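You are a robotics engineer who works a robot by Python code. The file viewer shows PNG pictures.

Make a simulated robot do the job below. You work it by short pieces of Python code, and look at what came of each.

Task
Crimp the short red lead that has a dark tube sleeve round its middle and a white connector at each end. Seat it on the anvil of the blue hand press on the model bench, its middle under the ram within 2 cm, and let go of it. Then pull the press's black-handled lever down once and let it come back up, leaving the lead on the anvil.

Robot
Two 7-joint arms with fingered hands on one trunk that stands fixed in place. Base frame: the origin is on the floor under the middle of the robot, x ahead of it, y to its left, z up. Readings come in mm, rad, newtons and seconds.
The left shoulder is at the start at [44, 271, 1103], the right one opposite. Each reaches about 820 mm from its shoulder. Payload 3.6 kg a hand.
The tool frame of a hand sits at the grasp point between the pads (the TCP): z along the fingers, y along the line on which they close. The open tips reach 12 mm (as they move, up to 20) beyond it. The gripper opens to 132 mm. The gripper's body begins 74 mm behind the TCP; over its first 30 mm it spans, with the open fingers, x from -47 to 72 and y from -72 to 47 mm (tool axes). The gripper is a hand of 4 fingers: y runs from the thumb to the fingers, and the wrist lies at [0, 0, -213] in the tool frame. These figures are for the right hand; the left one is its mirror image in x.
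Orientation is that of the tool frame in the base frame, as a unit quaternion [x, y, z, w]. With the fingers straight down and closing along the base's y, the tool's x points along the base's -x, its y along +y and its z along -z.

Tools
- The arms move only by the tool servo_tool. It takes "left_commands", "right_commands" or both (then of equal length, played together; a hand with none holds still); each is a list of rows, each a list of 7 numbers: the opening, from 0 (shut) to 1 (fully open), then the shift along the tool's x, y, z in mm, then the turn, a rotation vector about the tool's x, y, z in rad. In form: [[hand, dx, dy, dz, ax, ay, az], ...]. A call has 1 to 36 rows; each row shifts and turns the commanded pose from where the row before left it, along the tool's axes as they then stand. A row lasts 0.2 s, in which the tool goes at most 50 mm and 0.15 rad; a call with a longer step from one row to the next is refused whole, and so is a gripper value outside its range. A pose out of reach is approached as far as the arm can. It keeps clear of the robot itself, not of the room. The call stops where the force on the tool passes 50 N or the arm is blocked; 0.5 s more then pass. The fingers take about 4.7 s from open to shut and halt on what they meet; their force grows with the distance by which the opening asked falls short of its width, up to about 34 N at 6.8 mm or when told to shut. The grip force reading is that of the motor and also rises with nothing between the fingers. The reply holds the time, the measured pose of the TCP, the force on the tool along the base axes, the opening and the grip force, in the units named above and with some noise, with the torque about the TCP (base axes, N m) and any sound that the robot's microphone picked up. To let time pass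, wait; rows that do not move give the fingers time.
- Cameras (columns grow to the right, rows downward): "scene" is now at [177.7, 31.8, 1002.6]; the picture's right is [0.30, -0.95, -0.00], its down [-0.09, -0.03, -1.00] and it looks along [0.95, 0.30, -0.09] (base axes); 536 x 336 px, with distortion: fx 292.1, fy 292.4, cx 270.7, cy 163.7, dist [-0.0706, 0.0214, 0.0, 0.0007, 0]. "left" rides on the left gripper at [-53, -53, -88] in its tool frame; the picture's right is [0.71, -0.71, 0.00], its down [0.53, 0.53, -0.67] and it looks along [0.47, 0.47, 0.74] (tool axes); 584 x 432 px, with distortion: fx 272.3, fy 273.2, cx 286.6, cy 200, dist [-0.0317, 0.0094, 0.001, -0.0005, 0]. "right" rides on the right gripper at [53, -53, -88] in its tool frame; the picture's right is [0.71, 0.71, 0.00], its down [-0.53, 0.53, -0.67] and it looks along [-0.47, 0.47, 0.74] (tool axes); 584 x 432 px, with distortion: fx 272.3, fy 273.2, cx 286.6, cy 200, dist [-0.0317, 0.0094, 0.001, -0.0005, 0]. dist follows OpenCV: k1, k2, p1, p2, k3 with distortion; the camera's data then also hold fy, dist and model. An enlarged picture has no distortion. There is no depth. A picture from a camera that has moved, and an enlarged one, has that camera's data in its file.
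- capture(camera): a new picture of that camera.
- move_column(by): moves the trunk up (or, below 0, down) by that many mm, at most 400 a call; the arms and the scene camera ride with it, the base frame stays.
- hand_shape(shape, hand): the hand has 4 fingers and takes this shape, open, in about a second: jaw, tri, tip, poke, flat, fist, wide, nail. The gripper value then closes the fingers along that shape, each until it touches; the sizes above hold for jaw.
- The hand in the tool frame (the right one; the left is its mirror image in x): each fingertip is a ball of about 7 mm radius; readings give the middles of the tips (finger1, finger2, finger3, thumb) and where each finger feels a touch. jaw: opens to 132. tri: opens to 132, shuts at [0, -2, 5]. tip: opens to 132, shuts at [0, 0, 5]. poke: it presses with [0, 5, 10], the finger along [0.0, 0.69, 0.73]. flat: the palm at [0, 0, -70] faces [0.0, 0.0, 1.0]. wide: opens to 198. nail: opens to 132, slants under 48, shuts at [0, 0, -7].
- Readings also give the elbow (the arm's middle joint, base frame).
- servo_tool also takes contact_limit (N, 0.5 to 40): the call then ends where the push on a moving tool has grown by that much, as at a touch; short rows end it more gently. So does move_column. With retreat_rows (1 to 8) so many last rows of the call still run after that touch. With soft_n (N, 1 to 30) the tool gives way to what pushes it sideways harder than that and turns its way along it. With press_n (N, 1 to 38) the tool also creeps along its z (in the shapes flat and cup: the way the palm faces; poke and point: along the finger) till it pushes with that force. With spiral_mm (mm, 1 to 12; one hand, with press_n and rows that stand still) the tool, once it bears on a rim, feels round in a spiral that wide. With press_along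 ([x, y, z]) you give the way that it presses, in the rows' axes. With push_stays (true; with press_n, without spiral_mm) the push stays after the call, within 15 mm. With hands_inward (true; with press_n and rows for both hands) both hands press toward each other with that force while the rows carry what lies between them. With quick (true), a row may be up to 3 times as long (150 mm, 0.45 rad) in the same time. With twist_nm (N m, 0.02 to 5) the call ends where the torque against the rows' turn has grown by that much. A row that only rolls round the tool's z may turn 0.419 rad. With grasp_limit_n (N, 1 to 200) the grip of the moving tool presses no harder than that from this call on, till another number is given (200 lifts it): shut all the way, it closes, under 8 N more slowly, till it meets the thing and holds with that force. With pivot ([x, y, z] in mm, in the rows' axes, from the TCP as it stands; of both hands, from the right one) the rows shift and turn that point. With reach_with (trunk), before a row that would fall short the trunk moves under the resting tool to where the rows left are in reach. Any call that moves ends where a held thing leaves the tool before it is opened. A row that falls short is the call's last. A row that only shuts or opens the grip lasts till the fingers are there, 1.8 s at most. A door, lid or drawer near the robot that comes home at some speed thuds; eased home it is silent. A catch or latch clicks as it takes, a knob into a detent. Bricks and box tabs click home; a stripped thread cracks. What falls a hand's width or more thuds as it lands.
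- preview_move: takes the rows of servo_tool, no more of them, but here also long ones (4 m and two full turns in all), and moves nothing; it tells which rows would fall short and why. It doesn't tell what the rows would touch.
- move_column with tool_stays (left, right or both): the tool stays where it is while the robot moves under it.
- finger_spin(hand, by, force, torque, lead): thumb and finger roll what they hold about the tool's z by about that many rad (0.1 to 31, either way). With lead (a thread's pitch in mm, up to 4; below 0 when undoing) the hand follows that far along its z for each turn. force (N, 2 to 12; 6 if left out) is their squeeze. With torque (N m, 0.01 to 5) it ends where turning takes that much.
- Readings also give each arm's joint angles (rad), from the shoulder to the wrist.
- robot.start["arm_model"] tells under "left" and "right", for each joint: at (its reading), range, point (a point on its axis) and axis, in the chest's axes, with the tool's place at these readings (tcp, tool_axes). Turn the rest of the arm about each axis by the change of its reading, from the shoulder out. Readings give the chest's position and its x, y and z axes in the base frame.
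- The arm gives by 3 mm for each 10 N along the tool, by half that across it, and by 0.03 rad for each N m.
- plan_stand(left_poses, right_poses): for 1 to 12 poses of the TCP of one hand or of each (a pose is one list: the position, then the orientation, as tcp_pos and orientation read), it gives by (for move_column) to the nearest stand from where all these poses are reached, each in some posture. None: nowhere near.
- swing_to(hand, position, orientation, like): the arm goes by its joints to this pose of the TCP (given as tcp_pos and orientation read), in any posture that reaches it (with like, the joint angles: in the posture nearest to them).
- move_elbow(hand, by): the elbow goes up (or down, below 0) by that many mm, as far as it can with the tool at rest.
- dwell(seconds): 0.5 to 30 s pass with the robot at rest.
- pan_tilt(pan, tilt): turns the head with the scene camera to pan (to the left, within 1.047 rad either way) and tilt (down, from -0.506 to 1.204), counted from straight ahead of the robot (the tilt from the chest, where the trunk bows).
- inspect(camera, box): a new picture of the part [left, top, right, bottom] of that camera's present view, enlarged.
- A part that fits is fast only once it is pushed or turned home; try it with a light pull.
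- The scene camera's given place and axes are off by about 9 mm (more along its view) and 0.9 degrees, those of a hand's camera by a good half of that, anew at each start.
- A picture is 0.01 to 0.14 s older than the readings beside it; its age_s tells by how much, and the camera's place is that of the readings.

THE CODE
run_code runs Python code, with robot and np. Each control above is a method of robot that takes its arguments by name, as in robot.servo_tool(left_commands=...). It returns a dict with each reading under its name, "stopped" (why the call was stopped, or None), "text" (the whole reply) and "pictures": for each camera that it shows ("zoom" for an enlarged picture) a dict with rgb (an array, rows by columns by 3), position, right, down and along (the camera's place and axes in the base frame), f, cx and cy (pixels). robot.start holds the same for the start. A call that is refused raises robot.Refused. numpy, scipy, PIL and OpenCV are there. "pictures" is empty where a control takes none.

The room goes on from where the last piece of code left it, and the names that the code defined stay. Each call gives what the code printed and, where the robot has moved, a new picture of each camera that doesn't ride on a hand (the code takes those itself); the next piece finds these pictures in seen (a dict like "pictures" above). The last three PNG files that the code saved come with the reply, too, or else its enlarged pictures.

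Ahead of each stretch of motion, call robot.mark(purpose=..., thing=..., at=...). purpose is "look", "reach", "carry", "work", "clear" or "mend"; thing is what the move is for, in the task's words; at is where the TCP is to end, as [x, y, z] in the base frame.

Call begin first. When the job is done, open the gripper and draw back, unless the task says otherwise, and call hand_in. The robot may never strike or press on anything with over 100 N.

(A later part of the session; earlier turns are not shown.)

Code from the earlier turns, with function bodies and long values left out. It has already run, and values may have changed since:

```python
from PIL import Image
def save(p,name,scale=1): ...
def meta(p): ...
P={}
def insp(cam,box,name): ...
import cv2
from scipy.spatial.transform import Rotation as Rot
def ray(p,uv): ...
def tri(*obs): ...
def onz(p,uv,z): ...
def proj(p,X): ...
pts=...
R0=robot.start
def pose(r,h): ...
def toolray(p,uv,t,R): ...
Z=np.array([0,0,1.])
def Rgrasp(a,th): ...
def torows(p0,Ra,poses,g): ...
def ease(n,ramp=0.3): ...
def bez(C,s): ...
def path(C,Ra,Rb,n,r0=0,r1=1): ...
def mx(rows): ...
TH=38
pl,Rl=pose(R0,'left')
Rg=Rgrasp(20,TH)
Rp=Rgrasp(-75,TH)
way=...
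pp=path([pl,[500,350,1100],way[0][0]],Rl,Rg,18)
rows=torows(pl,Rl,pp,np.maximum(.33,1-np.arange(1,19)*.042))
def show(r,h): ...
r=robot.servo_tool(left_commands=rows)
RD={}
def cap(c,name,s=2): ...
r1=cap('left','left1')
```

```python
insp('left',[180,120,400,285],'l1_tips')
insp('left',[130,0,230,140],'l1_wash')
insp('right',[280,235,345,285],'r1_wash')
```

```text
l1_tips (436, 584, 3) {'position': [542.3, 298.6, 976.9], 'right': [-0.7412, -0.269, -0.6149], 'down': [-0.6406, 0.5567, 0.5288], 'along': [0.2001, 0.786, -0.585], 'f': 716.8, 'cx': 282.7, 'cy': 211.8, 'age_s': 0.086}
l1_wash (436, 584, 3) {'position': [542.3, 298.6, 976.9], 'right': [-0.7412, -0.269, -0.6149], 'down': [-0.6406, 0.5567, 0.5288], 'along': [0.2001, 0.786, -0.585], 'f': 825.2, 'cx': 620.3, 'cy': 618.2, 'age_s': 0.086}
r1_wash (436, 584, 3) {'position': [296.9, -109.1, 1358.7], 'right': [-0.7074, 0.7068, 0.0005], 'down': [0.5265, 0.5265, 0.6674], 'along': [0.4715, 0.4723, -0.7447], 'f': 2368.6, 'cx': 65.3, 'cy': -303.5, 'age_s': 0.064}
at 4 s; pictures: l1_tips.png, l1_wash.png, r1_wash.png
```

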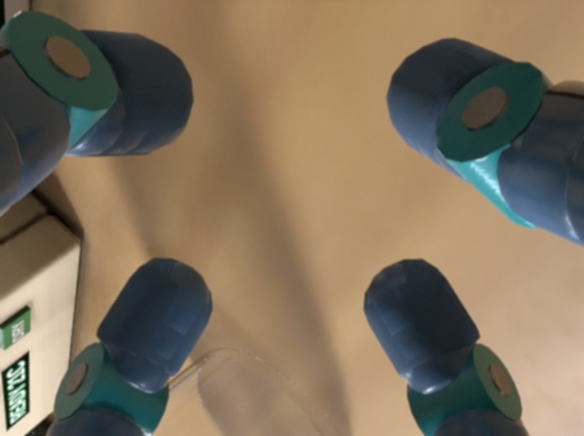

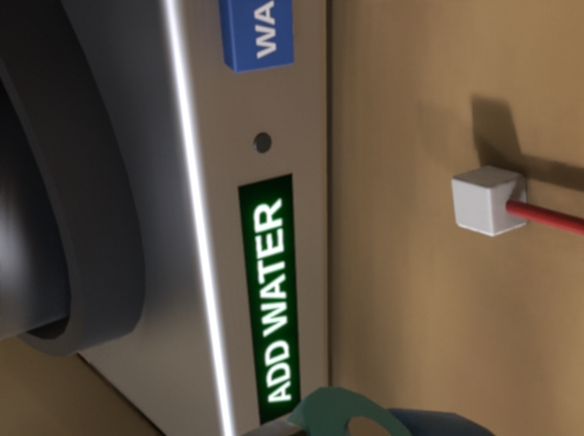

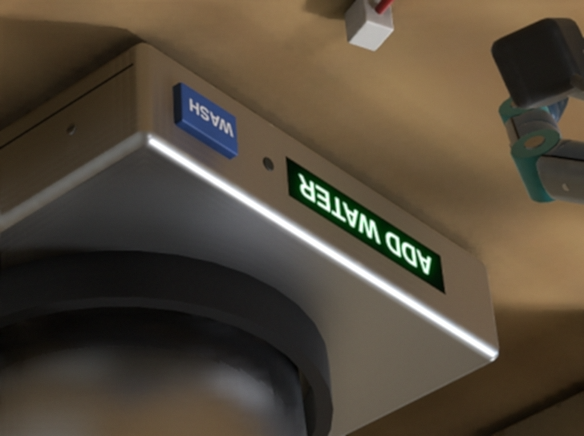

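```python
from scipy.optimize import least_squares
def camof(n): return {'s':'scene','l':'left','r':'right'}[n[0]]
CAL={c:np.zeros(6) for c in['scene','left','right']}
def cp(n,cal=None):
    p=P[n];e=(cal or CAL)[camof(n)]
    A=np.column_stack([p['right'],p['down'],p['along']]);B=A@Rot.from_rotvec(e[3:]/1000).as_matrix()
    q={k:v for k,v in p.items() if k!='rgb'};q.update(position=np.array(p['position'])+A@e[:3],right=B[:,0],down=B[:,1],along=B[:,2]);return q
t1,R1=pose(RD['m1'],'left')
tips=np.array([[-28.2,0,5],[0,28.2,5],[28.2,0,5],[0,-28.2,5]]);W=tips@R1.T+t1
known=[('l1_tips',(135,95),W[0],4),('l1_tips',(168,302),W[1],4),('l1_tips',(408,303),W[2],4),('l1_tips',(446,97),W[3],4),
('s1_tips',(355,165),W[0],2.5),('s1_tips',(241,166),W[1],2.5),('s1_tips',(205,254),W[2],2.5),('s1_tips',(320,252),W[3],2.5),('r1_tips',(230,148),W[3],3)]
# lead corners: end(-1 near,+1 far), outer(1)/inner(-1), left(1)/right(-1), top(1)/bottom(0)
LC={'l1_lead':[((440,243),-1,-1,-1,1),((512,260),-1,1,-1,1),((431,304),-1,-1,1,1),((495,324),-1,1,1,1),((476,218),-1,-1,-1,0),((544,237),-1,1,-1,0),((531,295),-1,1,1,0),((35,130),1,1,-1,1),((78,142),1,-1,-1,1),((81,197),1,-1,1,1),((41,184),1,1,1,1),((78,117),1,1,-1,0),((120,128),1,-1,-1,0),((120,181),1,-1,1,0)],
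'l_lead':[((379,141),-1,-1,-1,1),((436,167),-1,1,-1,1),((427,213),-1,1,1,1),((374,187),-1,-1,1,1),((401,130),-1,-1,-1,0),((453,157),-1,1,-1,0)],
'r_lead':[((367,143),-1,1,-1,1),((397,152),-1,1,1,1),((375,179),-1,-1,1,1),((346,169),-1,-1,-1,1),((362,115),-1,1,-1,0),((392,126),-1,1,1,0),((341,141),-1,-1,-1,0),((214,321),1,-1,-1,1),((240,330),1,-1,1,1),((221,354),1,1,1,1),((195,345),1,1,-1,1)],
's_lead':[((189,209),-1,1,1,1),((225,209),-1,1,-1,1),((243,191),-1,-1,-1,1),((208,191),-1,-1,1,1),((191,247),-1,1,1,0),((226,248),-1,1,-1,0),((304,107),1,-1,1,1),((334,107),1,-1,-1,1),((346,94),1,1,-1,1),((317,94),1,1,1,1),((335,139),1,-1,-1,0)]}
tie={k:v for k,v in pts.items() if k not in('nearconn','sleeve','farconn')}
tie.update(dot=[('s_lead',(394,18)),('l1_wash',(262,142)),('r1_wash',(268,163)),('s1_tips',(482,275))],
drb=[('s_lead',(374,37)),('l1_wash',(292,174)),('r1_wash',(286,156)),('s1_tips',(466,290))],
drt=[('l1_wash',(238,186)),('r1_wash',(289,197)),('s1_tips',(465,257))],dlb=[('s_lead',(202,20)),('r1_wash',(440,255))])
def corner(L,e,o,l,t):
    x,y,z,a,half,cl,cw,ch=L;f=np.array([np.cos(np.radians(a)),np.sin(np.radians(a)),0]);ll=np.cross(Z,f)
    return np.array([x,y,z])+f*e*(half+o*cl/2)+ll*l*cw/2+Z*t*ch
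def BA():
    global CAL,LEAD,TP
    names=list(tie)
    x0=np.r_[np.zeros(18),[640,415,793,20,50,14,12,12],np.concatenate([tri(*tie[k])[0] for k in names])]
    def res(x):
        cal={'scene':x[:6],'left':x[6:12],'right':x[12:18]};C={}
        def c(n):
            if n not in C:C[n]=cp(n,cal)
            return C[n]
        o=[x[:3]/[5,5,8],x[3:6]/9,x[6:9]/3,x[9:12]/5.5,x[12:15]/3,x[15:18]/5.5]
        for n,uv,X,s in known:o.append((proj(c(n),X)-uv)/s)
        for n,l in LC.items():
            for uv,*k in l:o.append((proj(c(n),corner(x[18:26],*k))-uv)/3)
        T=dict(zip(names,x[26:].reshape(-1,3)))
        for k in names:
            for n,uv in tie[k]:o.append((proj(c(n),T[k])-uv)/(5 if k in('pivot','handletop') else 2))
        zb=np.array([T[k][2] for k in names if k.startswith('bolt')]);o.append((zb-zb.mean())/.3)
        return np.concatenate(o)
    s=least_squares(res,x0,loss='soft_l1');x=s.x
    sd=np.sqrt(np.diag(np.linalg.inv(s.jac.T@s.jac)))
    CAL={'scene':x[:6],'left':x[6:12],'right':x[12:18]};LEAD=x[18:26];TP=dict(zip(names,x[26:].reshape(-1,3)))
    print('rms',np.sqrt(np.mean(s.fun**2)),'max',np.abs(s.fun).max());print(CAL);print('lead',LEAD,sd[18:26])
    for k,d in zip(names,sd[26:].reshape(-1,3)):print(k,TP[k],d)
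BA()
for nm,n,uv,ax,w in [('f1 dip','l1_tips',(67,57),1,-8),('f1 pip','left1',(137,182),1,-10),('th dip','l1_tips',(485,108),0,-8),('th pip','left1',(455,181),0,-10)]:
    o,d=toolray(cp(n),uv,t1,R1); print(nm,o+d*(w-o[ax])/d[ax])
for a,b in [(('l1_tips',(67,57)),('s1_tips',(385,135))),(('left1',(137,182)),('s1_tips',(390,73)))]:
    X,e=tri((cp(a[0]),a[1]),(cp(b[0]),b[1]));print(R1.T@(X-t1),e)
```

```text
rms 0.6198322756666013 max 4.711852107393952
{'scene': array([ 6.7, -1.1, 27. , -5. ,  6.2,  0.2]), 'left': array([-1.1, -6.9, 14.1,  1.6,  1.7, -4.1]), 'right': array([-1.9, -0.3,  3. ,  0.4, -6.7,  3.8])}
lead [638.3 404.4 800.5  19.   49.3  13.   10.9  13.1] [0.9 1.  1.2 0.2 0.4 0.3 0.3 0.4]
boltBL [618.6  51.6 825.3] [2.6 2.2 2.6]
boltBR [619.4 -43.8 825.3] [2.7 2.6 2.6]
boltFL [500.7  51.3 825.3] [2.3 2.4 2.6]
boltFR [500.6 -43.9 825.3] [2.4 2.8 2.6]
ramtopFL [550.6  12.2 983.1] [2.1 2.3 1.9]
ramtopFR [550.3  -4.6 983.2] [2.2 2.4 2. ]
footTopFL [545.5  28.1 874.4] [2.3 2.3 2.3]
footTopFR [546.2 -20.4 875.1] [2.4 2.5 2.4]
handletop [ 497.7  -30.3 1107.5] [2.4 2.7 2.4]
pivot [590.5 -29.8 943.5] [3.3 2.7 2.7]
dot [747.3 434.6 828.1] [2.4 1.8 1.6]
drb [747.5 445.3 819.1] [2.4 1.9 1.7]
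drt [747.9 445.5 836.4] [2.7 2.2 1.8]
dlb [746.8 533.5 819.4] [2.7 3.  2.1]
f1 dip [-40.4  -8.   -9.6]
f1 pip [-48.8 -10.  -36.5]
th dip [ -8.  -35.4 -13.3]
th pip [-10. -50. -37.]
[-40.6  -8.4 -10. ] [0.2 0.2]
[-48.9 -12.  -38.7] [0.2 0.2]
at 4 s; pictures: none, as the robot has not moved
```

```python
for n,uv,X,s in known: print(n,uv,'nominal',proj(n,X),'cal',proj(cp(n),X))
def overlay(n,balls,name,cal=True,s=2):
    im=cv2.resize(P[n]['rgb'],None,fx=s,fy=s,interpolation=cv2.INTER_CUBIC);c=cp(n) if cal else P[n]
    for X,rad in balls:
        d=X-np.array(c['position']);d/=np.linalg.norm(d);a=np.cross(d,[.1,.2,1]);a/=np.linalg.norm(a);b=np.cross(d,a)
        q=np.array([(proj(c,X+rad*(np.cos(t)*a+np.sin(t)*b))+.5)*s for t in np.linspace(0,6.283,40)]).astype(np.int32)
        cv2.polylines(im,[q],True,(255,255,0),1)
    Image.fromarray(im).save(name)
for n in['l1_tips','s1_tips','r1_tips']: overlay(n,[(w,7) for w in W],'o_'+n+'.png',False)
kn0=known;known=[];BA()
```

```text
l1_tips (135, 95) nominal [149.8  66.6] cal [137.  98.]
l1_tips (168, 302) nominal [176.7 254.2] cal [168.8 301. ]
l1_tips (408, 303) nominal [390.1 253.9] cal [407.6 301.6]
l1_tips (446, 97) nominal [416.5  66.2] cal [444.1  98.8]
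s1_tips (355, 165) nominal [408.2 164.4] cal [353.4 167.3]
s1_tips (241, 166) nominal [307.6 165.2] cal [246.4 168.2]
s1_tips (205, 254) nominal [274.3 243.4] cal [207.8 252. ]
s1_tips (320, 252) nominal [381.1 242.4] cal [321.9 250.7]
r1_tips (230, 148) nominal [209.2 146.4] cal [231.  147.5]
rms 0.4638113004571083 max 3.401917752079655
{'scene': array([ 2.8, -2.1, 19.7, -1.5,  5.7, -0.9]), 'left': array([ 0.8, -0.1, 10.2, -4.6,  6.8,  0.2]), 'right': array([ 0.5, -0.4, -0.7,  1.5, -1.3,  3.9])}
lead [630.6 405.9 803.8  19.1  49.4  13.   11.   13.1] [3.6 3.8 2.9 0.2 0.5 0.3 0.3 0.4]
boltBL [612.1  53.5 828. ] [3.7 2.7 3.6]
boltBR [613. -42. 828.] [3.6 2.7 3.6]
boltFL [494.3  52.9 828. ] [3.1 2.8 3.6]
boltFR [494.4 -42.4 828. ] [3.1 2.8 3.6]
ramtopFL [544.9  13.6 985.9] [3.  2.4 2.7]
ramtopFR [544.5  -3.2 986.1] [3.  2.4 2.7]
footTopFL [539.6  29.8 876.8] [3.2 2.6 3.3]
footTopFR [540.3 -18.9 877.5] [3.2 2.5 3.4]
handletop [ 491.9  -29.5 1111.1] [2.9 2.5 2.6]
pivot [584.4 -28.3 946.3] [3.9 2.6 3.3]
dot [738.4 435.4 832.2] [4.6 4.  3. ]
drb [738.4 446.  823.2] [4.6 4.1 3.1]
drt [739.  446.1 840.4] [4.7 4.2 3.1]
dlb [737.6 533.9 823.6] [5.  5.1 3.3]
at 4 s; pictures: o_l1_tips.png, o_s1_tips.png, o_r1_tips.png
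```

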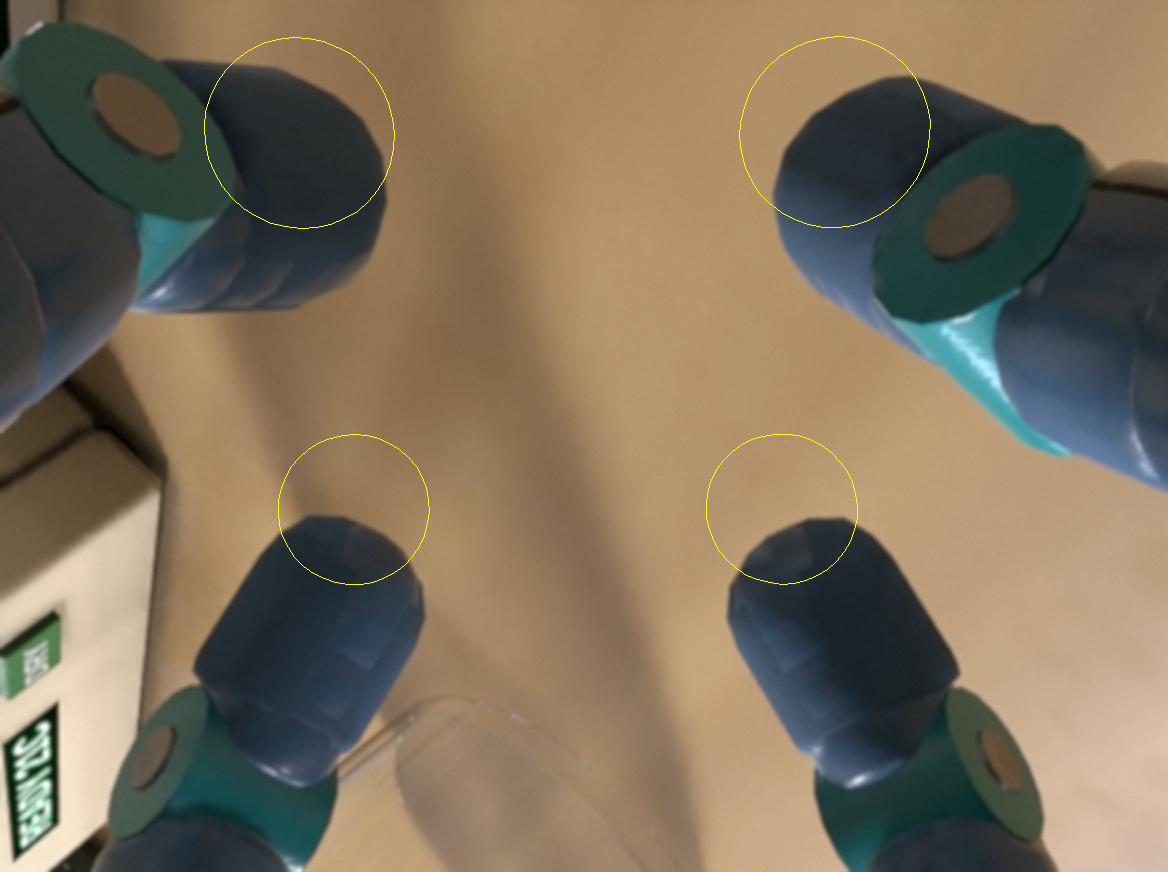

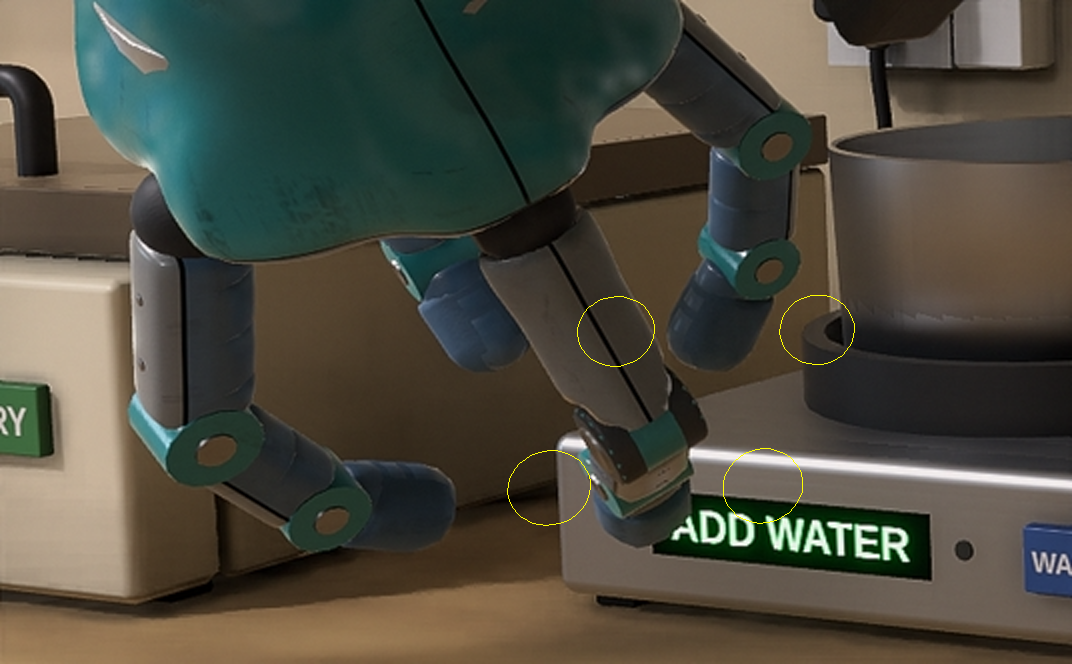

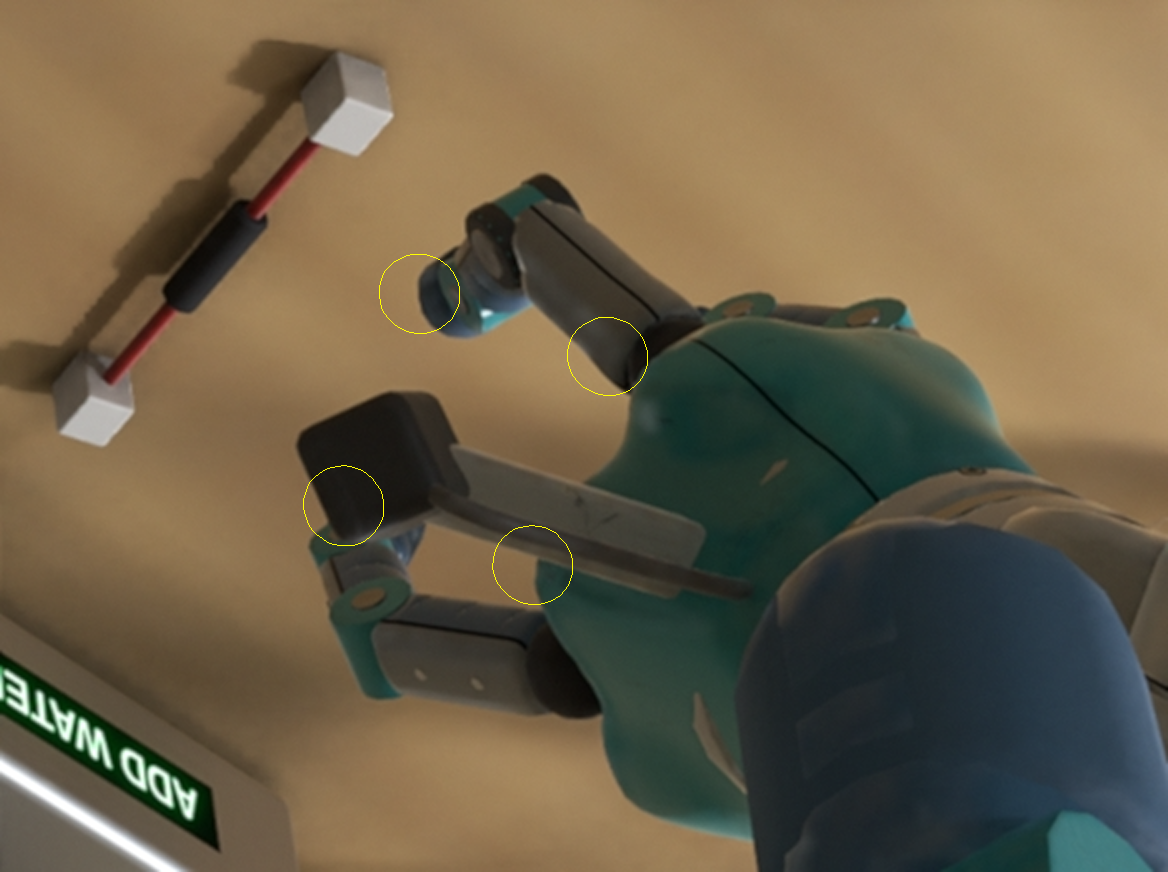

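```python
known=kn0;BA()
def grasp_pose(L,h=8.8,out=1.0):
    a=L[3];f=np.array([np.cos(np.radians(a)),np.sin(np.radians(a)),0]);R=Rgrasp(a,TH)
    C=L[:3]-f*(L[4]+out)+Z*h;F=(R[:,1]-R[:,0])/2**.5
    return C+12.7*F-5*R[:,2],R,f
G,Rg,f=grasp_pose(LEAD);print(G)
tgt=G+Z*20-f*5
pp=path([t1,tgt],R1,Rg,7)
rows=torows(t1,R1,pp,[.30,.26,.26,.26,.26,.26,.26]);print(mx(rows))
robot.mark(purpose='reach',thing='short red lead',at=G.tolist())
r=robot.servo_tool(left_commands=rows);show(r,'left');RD['m2']=r
cap('left','left2');
insp('left',[150,100,420,290],'l2_lead');insp('scene',[105,205,185,265],'s2_lead');insp('right',[310,200,365,250],'r2_lead')
```

```text
rms 0.6198322756666013 max 4.711852107393952
{'scene': array([ 6.7, -1.1, 27. , -5. ,  6.2,  0.2]), 'left': array([-1.1, -6.9, 14.1,  1.6,  1.7, -4.1]), 'right': array([-1.9, -0.3,  3. ,  0.4, -6.7,  3.8])}
lead [638.3 404.4 800.5  19.   49.3  13.   10.9  13.1] [0.9 1.  1.2 0.2 0.4 0.3 0.3 0.4]
boltBL [618.6  51.6 825.3] [2.6 2.2 2.6]
boltBR [619.4 -43.8 825.3] [2.7 2.6 2.6]
boltFL [500.7  51.3 825.3] [2.3 2.4 2.6]
boltFR [500.6 -43.9 825.3] [2.4 2.8 2.6]
ramtopFL [550.6  12.2 983.1] [2.1 2.3 1.9]
ramtopFR [550.3  -4.6 983.2] [2.2 2.4 2. ]
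footTopFL [545.5  28.1 874.4] [2.3 2.3 2.3]
footTopFR [546.2 -20.4 875.1] [2.4 2.5 2.4]
handletop [ 497.7  -30.3 1107.5] [2.4 2.7 2.4]
pivot [590.5 -29.8 943.5] [3.3 2.7 2.7]
dot [747.3 434.6 828.1] [2.4 1.8 1.6]
drb [747.5 445.3 819.1] [2.4 1.9 1.7]
drt [747.9 445.5 836.4] [2.7 2.2 1.8]
dlb [746.8 533.5 819.4] [2.7 3.  2.1]
[597.3 390.3 821. ]
(np.float64(12.7), np.float64(0.003), 7)
stopped None {'tcp_pos': [591.8, 387.7, 842.4], 'orientation': [0.213, 0.922, 0.173, 0.274], 'wrist_force': [-0.7, -0.7, 0.8], 'moment': [0.0, 0.03, 0.01], 'gripper_width': 33.9, 'grasp_force': 0.0, 'shape': 'jaw', 'fingertips': [[-24.1, -0.1, 4.9], [-1.0, 23.5, 4.6], [23.9, 0.3, 4.9], [0.2, -24.3, 5.6]], 'joint angles': [1.826, 1.189, -2.142, 1.768, -2.155, 0.773, -0.696], 'elbow': [276.3, 477.7, 1178.9], "left joints allow a turn about the tool's z of": [2.443, -4.014]} {'t': 6.7, 'trunk travel left (down, up)': [-344.0, 332.0], 'chest position': [14.7, -0.3, 1067.0], 'head pan, tilt': [0.309, 0.091]}
l2_lead (436, 584, 3) {'position': [565.3, 299.3, 911.0], 'right': [-0.7481, -0.2564, -0.612], 'down': [-0.6286, 0.5689, 0.5302], 'along': [0.2123, 0.7815, -0.5868], 'f': 582.2, 'cx': 295.2, 'cy': 229.2, 'age_s': 0.092}
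s2_lead (332, 536, 3) {'position': [177.7, 31.8, 1002.6], 'right': [0.3037, -0.9528, -0.0002], 'down': [-0.0865, -0.0273, -0.9959], 'along': [0.9488, 0.3025, -0.0907], 'f': 1546.7, 'cx': 948.8, 'cy': -220.2, 'age_s': 0.071}
r2_lead (436, 584, 3) {'position': [296.8, -109.0, 1358.7], 'right': [-0.7074, 0.7068, 0.0004], 'down': [0.5265, 0.5266, 0.6673], 'along': [0.4715, 0.4722, -0.7448], 'f': 2376.9, 'cx': -153.7, 'cy': -0.1, 'age_s': 0.07}
at 7 s; pictures: scene, l2_lead.png, s2_lead.png, r2_lead.png
```

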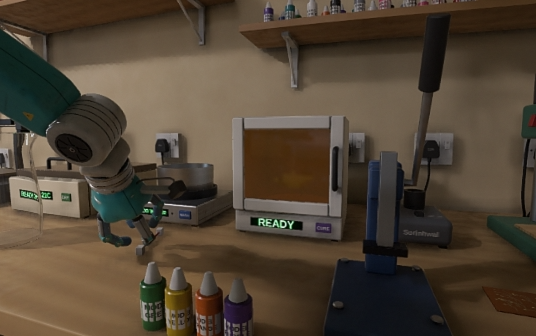

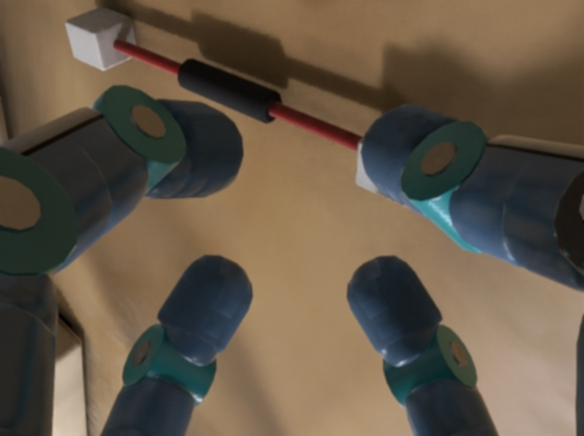

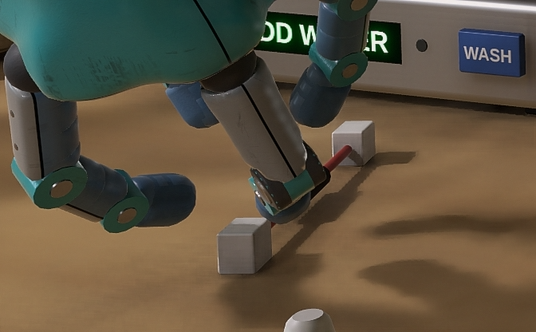

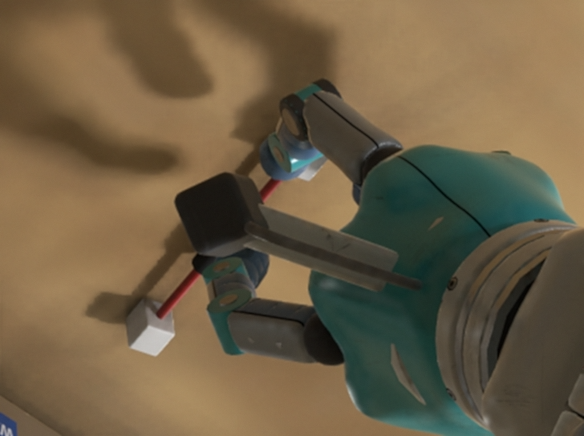

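```python
t2,R2=pose(RD['m2'],'left')
def tipsW(t,R,r): return np.array([[-r,0,5],[0,r,5],[r,0,5],[0,-r,5]])@R.T+t
W2=tipsW(t2,R2,23.9)
k2=[('l2_lead',(194,149),W2[0],4),('l2_lead',(216,292),W2[1],4),('l2_lead',(384,292),W2[2],4),('l2_lead',(411,153),W2[3],4),('s2_lead',(168,199),W2[2],3),('s2_lead',(284,199),W2[3],3),('s2_lead',(313,103),W2[0],3),('r2_lead',(283,157),W2[3],3)]
for n,uv,X,s in k2: print(n,uv,proj(cp(n),X))
LC['l2_lead']=[((65,22),1,1,-1,1),((95,35),1,-1,-1,1),((104,71),1,-1,1,1),((74,56),1,1,1,1),((102,7),1,1,-1,0),((133,19),1,-1,-1,0),((356,186),-1,-1,1,1)]
for uv,*k in LC['l2_lead']: print(uv,proj(cp('l2_lead'),corner(LEAD,*k)))
known=kn0+k2;BA()
G,Rg,f=grasp_pose(LEAD);print(G,G-t2)
```

```text
l2_lead (194, 149) [192.4 156.2]
l2_lead (216, 292) [211.7 297.1]
l2_lead (384, 292) [381.6 297.6]
l2_lead (411, 153) [403.3 156.9]
s2_lead (168, 199) [173.3 193.9]
s2_lead (284, 199) [284. 193.]
s2_lead (313, 103) [314.2 101.6]
r2_lead (283, 157) [283.4 158.9]
(65, 22) [62.  22.2]
(95, 35) [91.3 34.2]
(104, 71) [100.3  71.7]
(74, 56) [71.9 58.9]
(102, 7) [99.9  8. ]
(133, 19) [129.2  18.9]
(356, 186) [355.1 186.8]
rms 0.6453879512655764 max 4.302279096047918
{'scene': array([ 6.3, -0.8, 27.7, -3.8,  6.5,  0. ]), 'left': array([-1.7, -6.4, 12.9,  1.3,  3.5, -3.4]), 'right': array([-1.4, -0.2,  3.8,  0. , -7.1,  3.6])}
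lead [638.1 404.  801.1  19.   49.3  13.   10.9  13.1] [0.7 0.8 0.9 0.2 0.3 0.3 0.2 0.4]
boltBL [618.4  52.  825.8] [2.5 1.9 2.4]
boltBR [619.3 -43.2 825.8] [2.6 2.2 2.4]
boltFL [500.7  51.7 825.8] [2.2 2.1 2.4]
boltFR [500.6 -43.3 825.9] [2.3 2.4 2.4]
ramtopFL [550.5  12.7 983.2] [2.1 2.  1.8]
ramtopFR [550.2  -4.1 983.4] [2.2 2.1 1.9]
footTopFL [545.5  28.5 874.8] [2.3 2.  2.1]
footTopFR [546.2 -19.9 875.5] [2.3 2.1 2.3]
handletop [ 497.6  -29.8 1107.4] [2.3 2.4 2.3]
pivot [590.4 -29.2 943.7] [3.2 2.4 2.6]
dot [746.8 434.  829. ] [2.1 1.6 1.4]
drb [746.9 444.7 820. ] [2.1 1.7 1.5]
drt [747.3 444.8 837.3] [2.4 1.9 1.6]
dlb [746.1 532.6 820.3] [2.5 2.8 1.9]
[597.1 389.9 821.7] [  5.3   2.2 -20.7]
at 7 s; pictures: none, as the robot has not moved
```

```python
tgt=G+np.array([.4,.5,-1.5])
pp=path([t2,tgt+Z*12,tgt],R2,Rg,6)
rows=torows(t2,R2,pp,[.257,.257,.257,.23,.23,.23]);print(mx(rows))
r=robot.servo_tool(left_commands=rows,contact_limit=3);show(r,'left');RD['m3']=r
t3,R3=pose(r,'left');print(tipsW(t3,R3,22.2),G)
insp('left',[150,100,420,290],'l3_lead');insp('scene',[105,215,185,270],'s3_lead')
```

```text
(np.float64(4.9), np.float64(0.001), 6)
stopped stopped in row 6 (left hand): the force on the tool changed by as much as was asked; the commanded pose now lies on the row's line, as far along as the tool got {'tcp_pos': [596.9, 389.6, 819.9], 'orientation': [0.213, 0.921, 0.174, 0.276], 'wrist_force': [0.5, 1.0, 1.6], 'moment': [-0.02, 0.0, 0.0], 'gripper_width': 30.9, 'grasp_force': 0.0, 'shape': 'jaw', 'fingertips': [[-22.1, 0.1, 5.1], [0.6, 21.6, 4.7], [21.2, -0.2, 5.3], [0.0, -20.3, 4.1]], 'touch': [None, None, None, [4.3, -22.2, 12.1]], 'joint angles': [1.766, 1.161, -2.131, 1.733, -2.218, 0.754, -0.651], 'elbow': [282.9, 477.9, 1164.1], "left joints allow a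 turn about the tool's z of": [2.618, -4.712]} {'t': 8.8, 'trunk travel left (down, up)': [-344.0, 332.0], 'chest position': [14.6, -0.3, 1067.0], 'head pan, tilt': [0.309, 0.091], 'stopped in row 6 (left hand)': "the force on the tool changed by as much as was asked; the commanded pose now lies on the row's line, as far along as the tool got"}
[[616.6 379.8 825.6]
 [606.4 409.5 825.7]
 [583.  401.5 806.3]
 [593.2 371.8 806.2]] [597.1 389.9 821.7]
l3_lead (436, 584, 3) {'position': [568.6, 301.4, 889.9], 'right': [-0.7428, -0.2552, -0.6188], 'down': [-0.6333, 0.5678, 0.5259], 'along': [0.2171, 0.7826, -0.5834], 'f': 582.2, 'cx': 295.2, 'cy': 229.2, 'age_s': 0.075}
s3_lead (332, 536, 3) {'position': [177.6, 31.8, 1002.7], 'right': [0.3037, -0.9528, -0.0002], 'down': [-0.0863, -0.0273, -0.9959], 'along': [0.9488, 0.3025, -0.0905], 'f': 1679.1, 'cx': 1007.9, 'cy': -297.4, 'age_s': 0.088}
at 9 s; pictures: scene, l3_lead.png, s3_lead.png
```

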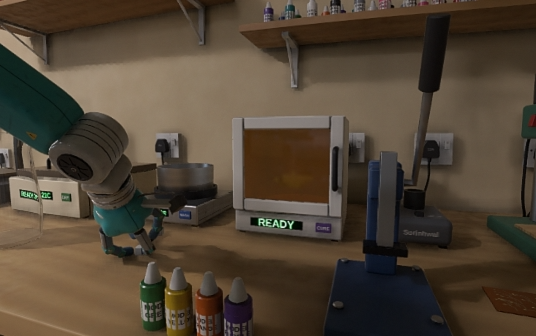

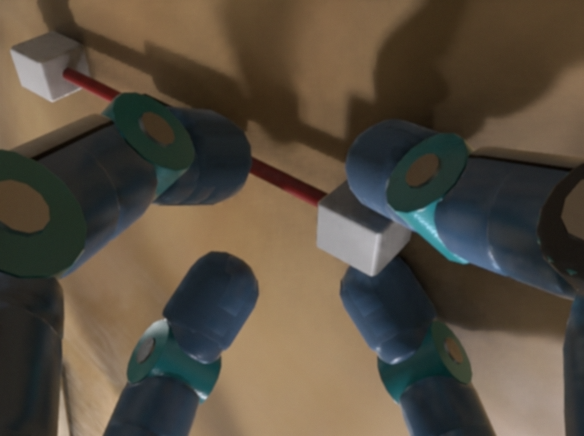

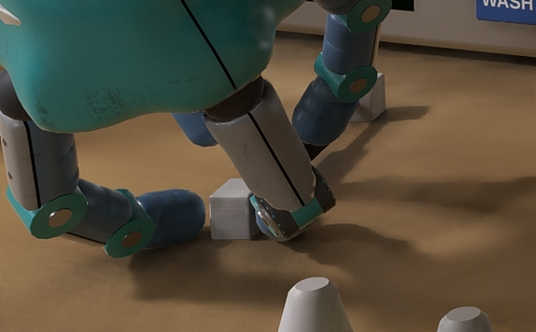

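```python
r=robot.servo_tool(left_commands=[[0,0,0,0,0,0,0]],grasp_limit_n=14);show(r,'left');RD['m4']=r
t4,R4=pose(r,'left');print(np.array(r['left_fingertips'])@R4.T+t4)
insp('left',[150,100,420,290],'l4_lead');insp('scene',[105,215,185,270],'s4_lead')
```

```text
stopped None {'tcp_pos': [595.6, 390.6, 820.5], 'orientation': [0.212, 0.921, 0.175, 0.277], 'wrist_force': [-1.6, -0.2, -0.4], 'mean force': [-0.11, 0.18, 0.32], 'moment': [0.02, 0.0, 0.0], 'gripper_width': 12.1, 'grasp_force': 13.0, 'shape': 'jaw', 'fingertips': [[-5.2, 0.4, 5.2], [-0.6, 6.0, 4.5], [13.9, -0.1, 4.8], [-0.4, -14.3, 3.9]], 'touch': [None, None, [11.9, -3.4, 5.7], [3.3, -10.7, 3.7]], 'joint angles': [1.765, 1.162, -2.131, 1.733, -2.218, 0.752, -0.653], 'elbow': [281.7, 479.5, 1164.6], "left joints allow a turn about the tool's z of": [2.618, -4.712]} {'t': 10.9, 'trunk travel left (down, up)': [-344.0, 332.0], 'chest position': [14.8, -0.3, 1067.0], 'head pan, tilt': [0.309, 0.091]}
[[602.7 389.5 818.9]
 [600.4 396.3 819.9]
 [587.9 398.3 810.6]
 [594.  379.1 811.3]]
l4_lead (436, 584, 3) {'position': [569.8, 302.2, 889.5], 'right': [-0.744, -0.2536, -0.6182], 'down': [-0.6319, 0.5675, 0.5278], 'along': [0.2169, 0.7834, -0.5825], 'f': 582.2, 'cx': 295.2, 'cy': 229.2, 'age_s': 0.086}
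s4_lead (332, 536, 3) {'position': [177.8, 31.8, 1002.6], 'right': [0.3037, -0.9528, -0.0002], 'down': [-0.0865, -0.0273, -0.9959], 'along': [0.9488, 0.3025, -0.0907], 'f': 1679.1, 'cx': 1007.9, 'cy': -297.4, 'age_s': 0.065}
at 11 s; pictures: scene, l4_lead.png, s4_lead.png
```

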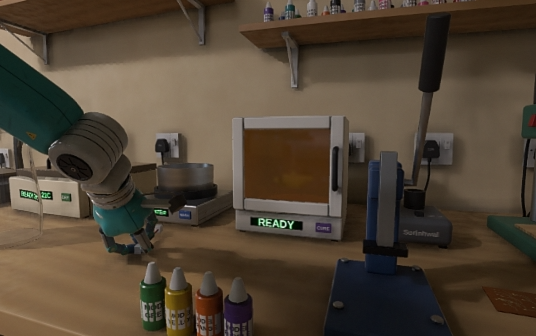

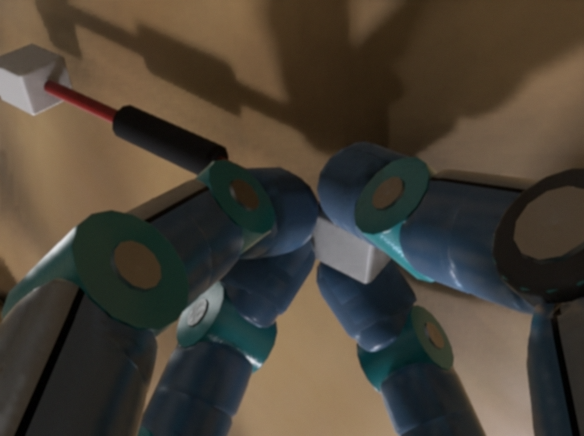

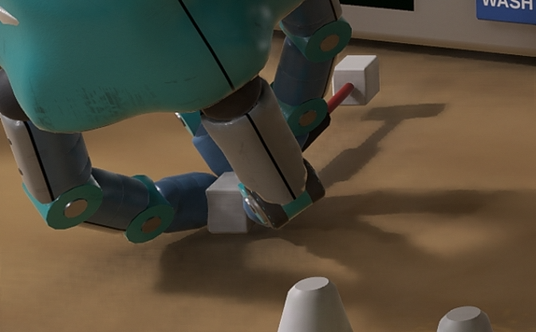

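```python
DIM=LEAD[4:].copy()
def lpt(e,o,l,t): return np.array([e*(DIM[0]+o*DIM[1]/2),l*DIM[2]/2,(t-.5)*DIM[3]])
def fitlead(obs,x0):
    def res(x):
        Rr=Rot.from_euler('ZYX',x[3:],degrees=True).as_matrix()
        return np.concatenate([proj(cp(n),x[:3]+Rr@lpt(*k))-uv for n,l in obs.items() for uv,*k in l])
    s=least_squares(res,x0);print('lead mid, yaw,pitch,roll',s.x,'rms',np.sqrt(np.mean(s.fun**2)))
    return s.x[:3],Rot.from_euler('ZYX',s.x[3:],degrees=True).as_matrix()
o4={'l4_lead':[((24,76),1,-1,-1,1),((34,114),1,-1,1,1),((31,43),1,1,-1,0),((64,56),1,-1,-1,0),((316,260),-1,-1,1,1),((366,284),-1,1,1,1),((390,260),-1,1,1,0)],
's4_lead':[((332,68),1,-1,1,1),((364,68),1,-1,-1,1),((377,55),1,1,-1,1),((346,55),1,1,1,1),((367,105),1,-1,-1,0),((379,89),1,1,-1,0),((206,191),-1,1,1,1),((209,233),-1,1,1,0),((225,172),-1,-1,1,1),((247,234),-1,1,-1,0)]}
m,RL=fitlead(o4,[638,404,812,19,-5,0])
mH=R4.T@(m-t4);RLH=R4.T@RL
print('near',m+RL@[-DIM[0],0,0],'far',m+RL@[DIM[0],0,0],'in hand',mH)
print('foot',[onz(cp('r_head'),uv,875) for uv in[(316,51),(424,134),(385,177),(276,95)]])
print('ram',[onz(cp('r_head'),uv,983.3) for uv in[(294,260),(337,291),(305,322),(261,291)]])
def onx(p,uv,x):
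    o,d=ray(p,uv);return o+d*(x-o[0])/d[0]
print('foot bottom',onx(cp('s_ram'),(146,165),545.8),onx(cp('s_ram'),(341,186),545.8))
print('bolt foot',onx(cp('s_base'),(72,222),496),onx(cp('s_base'),(73,198),500.7))
print('base',[onz(cp('r_press'),uv,821) for uv in [(296,33),(428,164),(277,311),(145,213)]])
print('column foot',[onz(cp('s_ram'),uv,822) for uv in [(157,250),(292,263)]])
for a,b in [((152,262),(354,167)),((238,278),(326,139))]:
    print(*tri((cp('scene0'),a),(cp('right0'),b)))
```

```text
lead mid, yaw,pitch,roll [639.  407.1 811.1  18.5  -2.4   2.2] rms 3.5398005551105056
near [592.3 391.6 809.1] far [685.7 422.7 813.2] in hand [-20.7  22.7  36.1]
foot [array([546.5, -19.7, 875. ]), array([545.2,  27.8, 875. ]), array([569.3,  28.9, 875. ]), array([570.3, -19.7, 875. ])]
ram [array([550.5,  -3.6, 983.3]), array([550.5,  12.6, 983.3]), array([567. ,  12.7, 983.3]), array([566.9,  -4. , 983.3])]
foot bottom [545.8  28.3 866.1] [545.8 -20.  866.5]
bolt foot [496.   51.1 821.6] [500.7  51.2 826. ]
base [array([464.5, -53.1, 821. ]), array([466.8,  60.6, 821. ]), array([628.8,  61. , 821. ]), array([629.4, -53.7, 821. ])]
column foot [array([590. ,  23.6, 822. ]), array([593.4, -15.2, 822. ])]
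[438.5 232.2 873.5] [1. 1.]
[438.3 137.5 872.1] [0.3 0.3]
at 11 s; pictures: none, as the robot has not moved
```

```python
robot.mark(purpose='carry',thing='short red lead',at=[541,48,840])
pp=path([t4,t4+Z*25,t4+np.array([-3,-8,42])],R4,R4,6)
rows=torows(t4,R4,pp,0);print(mx(rows))
r=robot.servo_tool(left_commands=rows);show(r,'left');RD['m5']=r
t5,R5=pose(r,'left')
insp('left',[150,100,420,290],'l5_lead');insp('scene',[105,190,185,250],'s5_lead')
```

```text
(np.float64(9.1), np.float64(0.0), 6)
stopped None {'tcp_pos': [594.5, 383.2, 863.1], 'orientation': [0.212, 0.921, 0.17, 0.278], 'wrist_force': [0.1, 0.7, 0.8], 'moment': [0.01, 0.01, 0.0], 'gripper_width': 13.2, 'grasp_force': 14.7, 'shape': 'jaw', 'fingertips': [[-5.0, 0.3, 3.5], [-0.7, 4.4, 4.0], [13.9, -0.1, 4.8], [-0.4, -14.3, 3.9]], 'touch': [None, None, [11.9, -3.5, 4.9], [3.0, -10.9, 4.0]], 'joint angles': [1.857, 1.21, -2.114, 1.78, -2.112, 0.801, -0.742], 'elbow': [270.1, 482.3, 1187.9], "left joints allow a turn about the tool's z of": [2.443, -4.014]} {'t': 13.1, 'trunk travel left (down, up)': [-344.0, 332.0], 'chest position': [14.8, -0.2, 1067.0], 'head pan, tilt': [0.309, 0.091]}
l5_lead (436, 584, 3) {'position': [567.4, 295.5, 932.2], 'right': [-0.7433, -0.2578, -0.6172], 'down': [-0.6329, 0.5697, 0.5242], 'along': [0.2165, 0.7803, -0.5867], 'f': 582.2, 'cx': 295.2, 'cy': 229.2, 'age_s': 0.096}
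s5_lead (332, 536, 3) {'position': [177.8, 31.8, 1002.6], 'right': [0.3037, -0.9528, -0.0002], 'down': [-0.0865, -0.0273, -0.9959], 'along': [0.9488, 0.3025, -0.0907], 'f': 1559.9, 'cx': 953.7, 'cy': -141.5, 'age_s': 0.075}
at 13 s; pictures: scene, l5_lead.png, s5_lead.png
```

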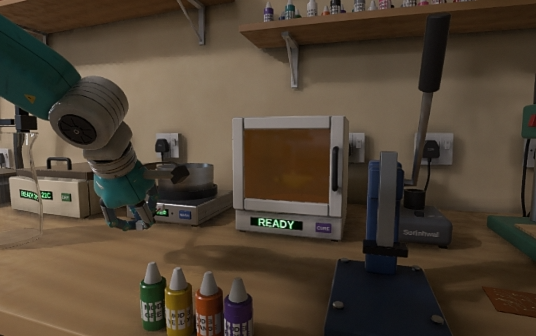

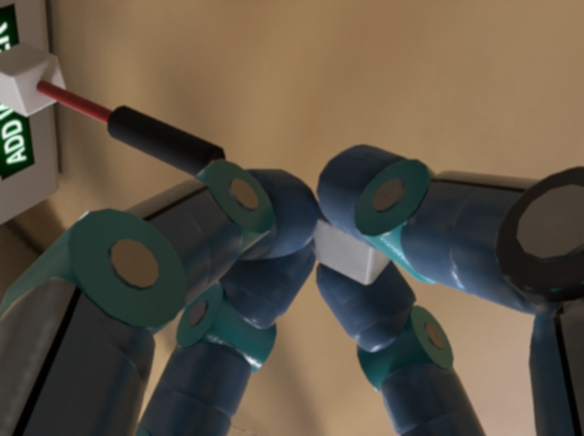

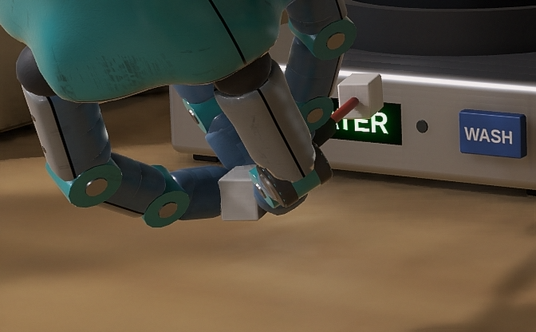

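```python
o5={'l5_lead':[((16,78),1,-1,-1,1),((27,116),1,-1,1,1),((23,44),1,1,-1,0),((57,57),1,-1,-1,0),((316,260),-1,-1,1,1),((366,285),-1,1,1,1),((390,261),-1,1,1,0)],
's5_lead':[((338,85),1,-1,1,1),((369,85),1,-1,-1,1),((381,73),1,1,-1,1),((351,73),1,1,1,1),((371,119),1,-1,-1,0),((383,104),1,1,-1,0),((219,180),-1,1,1,1),((221,220),-1,1,1,0),((237,165),-1,-1,1,1),((257,221),-1,1,-1,0)]}
m,RL=fitlead(o5,[638,404,852,19,-5,0])
mH=R5.T@(m-t5);RLH=R5.T@RL;print(mH)
YAW=-68
def place_pose(mid,pitch=0,roll=1):
    Rt=Rot.from_euler('ZYX',[YAW,pitch,roll],degrees=True).as_matrix()@RLH.T
    return np.array(mid,float)-Rt@mH,Rt
Pf,Rp=place_pose([557.7,6.3,827.6])
Ppre=Pf+np.array([0,95,18]);print(Pf,Ppre,Rp[:,2]*100)
pp=path([t5,t5+np.array([-10,-60,35]),Ppre+np.array([5,90,25]),Ppre],R5,Rp,17)
rows=torows(t5,R5,pp,0);print(mx(rows))
# clearance of knuckles, palm and camera from the bottles
parts=[([0,-42,-35],13),([42,0,-35],13),([0,-36,-80],14),([0,0,-95],50),([-53,-53,-92],24)]
print('min clearance',min(np.linalg.norm(q+Rq@np.array(c)-np.array([438.4,by,np.clip((q+Rq@np.array(c))[2],800,865)]))-rad-14 for q,Rq in pp+[(Pf+np.array([0,k,k*.15]),Rp) for k in range(0,95,10)] for c,rad in parts for by in[137,169,200,232]))
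pv=robot.preview_move(left_commands=rows);print(pv['text'])
if 'every row is in reach' in pv['text']:
    robot.mark(purpose='carry',thing='short red lead',at=Pf.tolist())
    r=robot.servo_tool(left_commands=rows);show(r,'left');RD['m6']=r
    t6,R6=pose(r,'left')
    cap('left','left6');insp('scene',[230,190,440,320],'s6');insp('right',[215,95,325,185],'r6')
```

```text
lead mid, yaw,pitch,roll [636.1 398.4 855.3  18.4  -3.    3.1] rms 3.8525149128895912
[-20.7  21.9  33.4]
[540.5  46.6 837.8] [540.5 141.6 855.8] [ 18.7 -54.3 -81.8]
(np.float64(19.1), np.float64(0.113), 17)
min clearance 24.95505242989846
every row is in reach
left fingertips at the last pose, as now bent (base frame): [[538.0, 136.0, 854.0], [544.0, 138.0, 852.0], [546.0, 151.0, 845.0], [527.0, 144.0, 846.0]]
stopped None {'tcp_pos': [537.5, 142.0, 853.4], 'orientation': [0.789, 0.536, -0.077, 0.29], 'wrist_force': [-0.7, 0.5, 0.9], 'moment': [0.0, -0.01, 0.0], 'gripper_width': 13.2, 'grasp_force': 13.7, 'shape': 'jaw', 'fingertips': [[-5.0, 0.3, 3.5], [-0.7, 4.4, 4.0], [13.9, -0.1, 4.8], [-0.4, -14.3, 3.9]], 'touch': [None, None, [12.3, -3.0, 4.4], [2.4, -10.7, 4.3]], 'joint angles': [1.635, 1.028, -1.728, 1.67, -1.082, 0.614, -2.819], 'elbow': [309.1, 449.8, 1139.7], "left joints allow a turn about the tool's z of": [0.175, -6.283]} {'t': 16.8, 'trunk travel left (down, up)': [-344.0, 332.0], 'chest position': [15.1, -0.1, 1067.5], 'head pan, tilt': [0.309, 0.091]}
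s6 (332, 536, 3) {'position': [177.8, 31.8, 1003.2], 'right': [0.3037, -0.9528, -0.0003], 'down': [-0.0866, -0.0273, -0.9959], 'along': [0.9488, 0.3025, -0.0908], 'f': 713.6, 'cx': 104.2, 'cy': -64.4, 'age_s': 0.086}
r6 (436, 584, 3) {'position': [296.9, -109.1, 1358.7], 'right': [-0.7074, 0.7068, 0.0005], 'down': [0.5265, 0.5265, 0.6674], 'along': [0.4715, 0.4723, -0.7447], 'f': 1313.1, 'cx': 372.4, 'cy': 508.3, 'age_s': 0.085}
at 17 s; pictures: scene, left6.png, s6.png, r6.png
```

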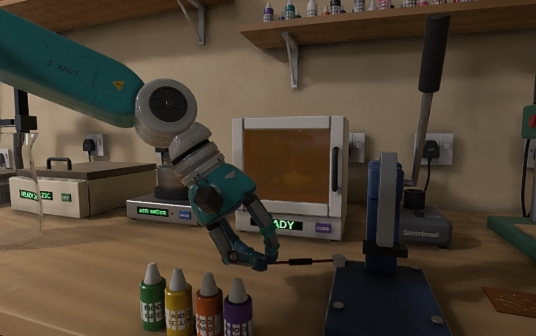

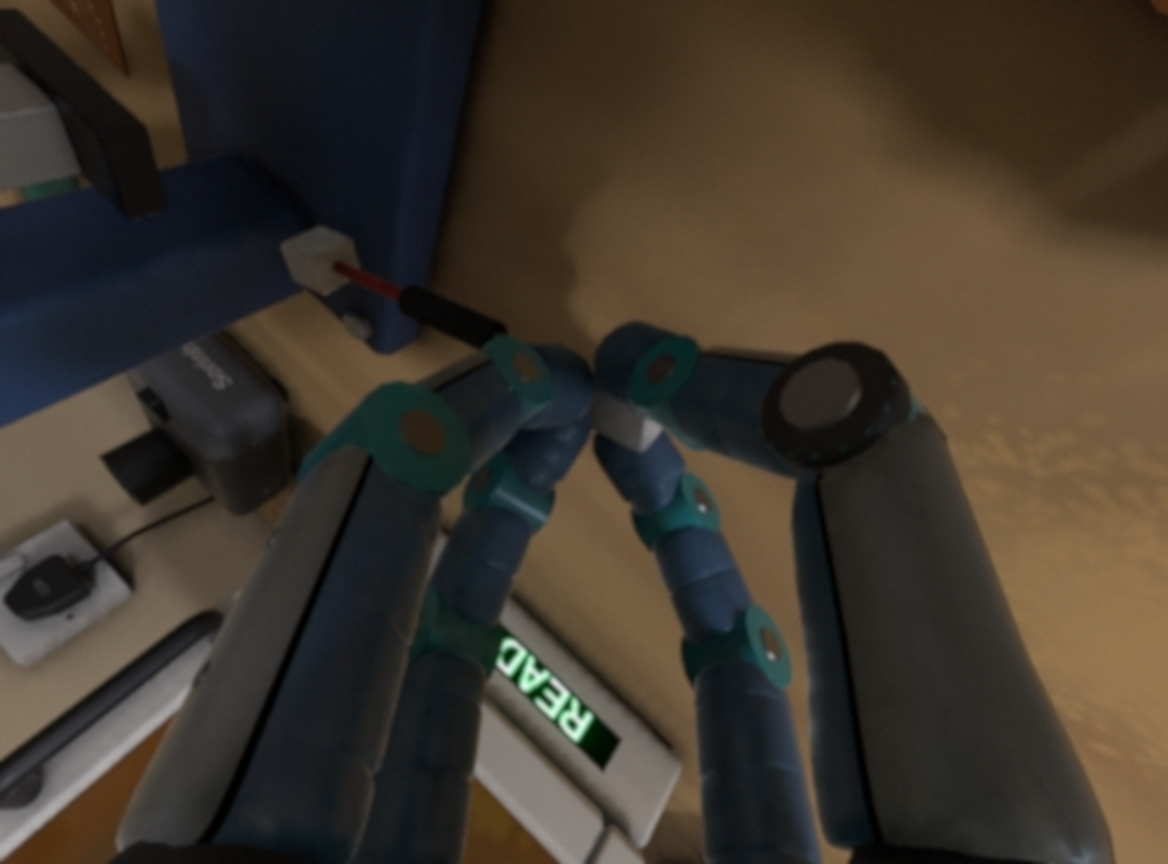

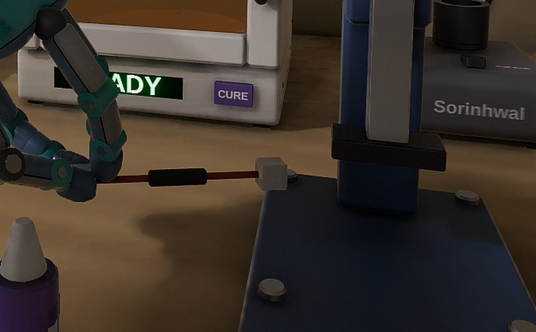

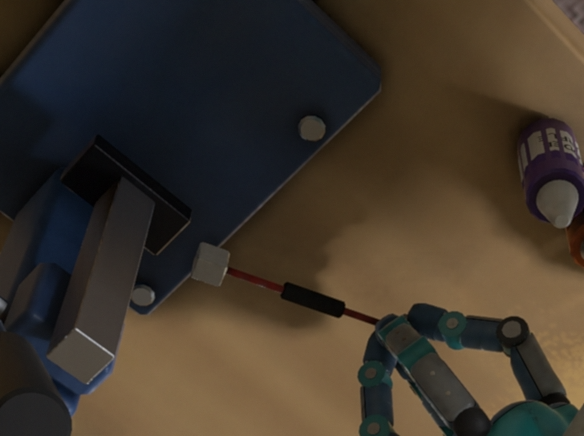

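```python
def ctri(*o): return tri(*[(cp(n),uv) for n,uv in o])
print('pred mid',t6+R6@mH,'far',t6+R6@(mH+RLH@[DIM[0],0,0]))
mid6,e=ctri(('s6',(177.5,177)),('r6',(313,300)));print(mid6,e)
far6,e=ctri(('s6',(271,173.5)),('r6',(210.5,264)));print(far6,e)
print(ctri(('s6',(271,173.5)),('r6',(210.5,264)),('left6',(160,130))))
print('bolt',proj(cp('left6'),TP['boltBL'])*2,'foot',[proj(cp('left6'),X)*2 for X in[(545.5,28.5,866),(570,28.5,866),(570,28.5,875)]])
print([proj(cp('s6'),TP[k]) for k in['boltFL','boltBR','footTopFL']],[proj(cp('r6'),TP[k]) for k in['boltFL','boltBL','footTopFL']])
print('rot err',Rot.from_matrix(R6@Rp.T).as_rotvec()*1000)
```

```text
pred mid [554.8 101.7 843.1] far [573.3  56.1 843. ]
[555.3 103.6 843.1] [0.1 0.1]
[573.7  57.9 843.2] [0.1 0.1]
(array([572.4,  57.4, 844. ]), array([0.4, 0.8, 0.7]))
bolt [355.6 332.4] foot [array([144.8, 125.9]), array([168.8, 217.4]), array([130.2, 228.8])]
[array([271.8, 285. ]), array([467.5, 193.9]), array([332.1, 140.7])] [array([312. , 128.9]), array([143.4, 295.2]), array([192.3, 218.3])]
rot err [ 3.3 -1.4  1.4]
at 17 s; pictures: none, as the robot has not moved
```

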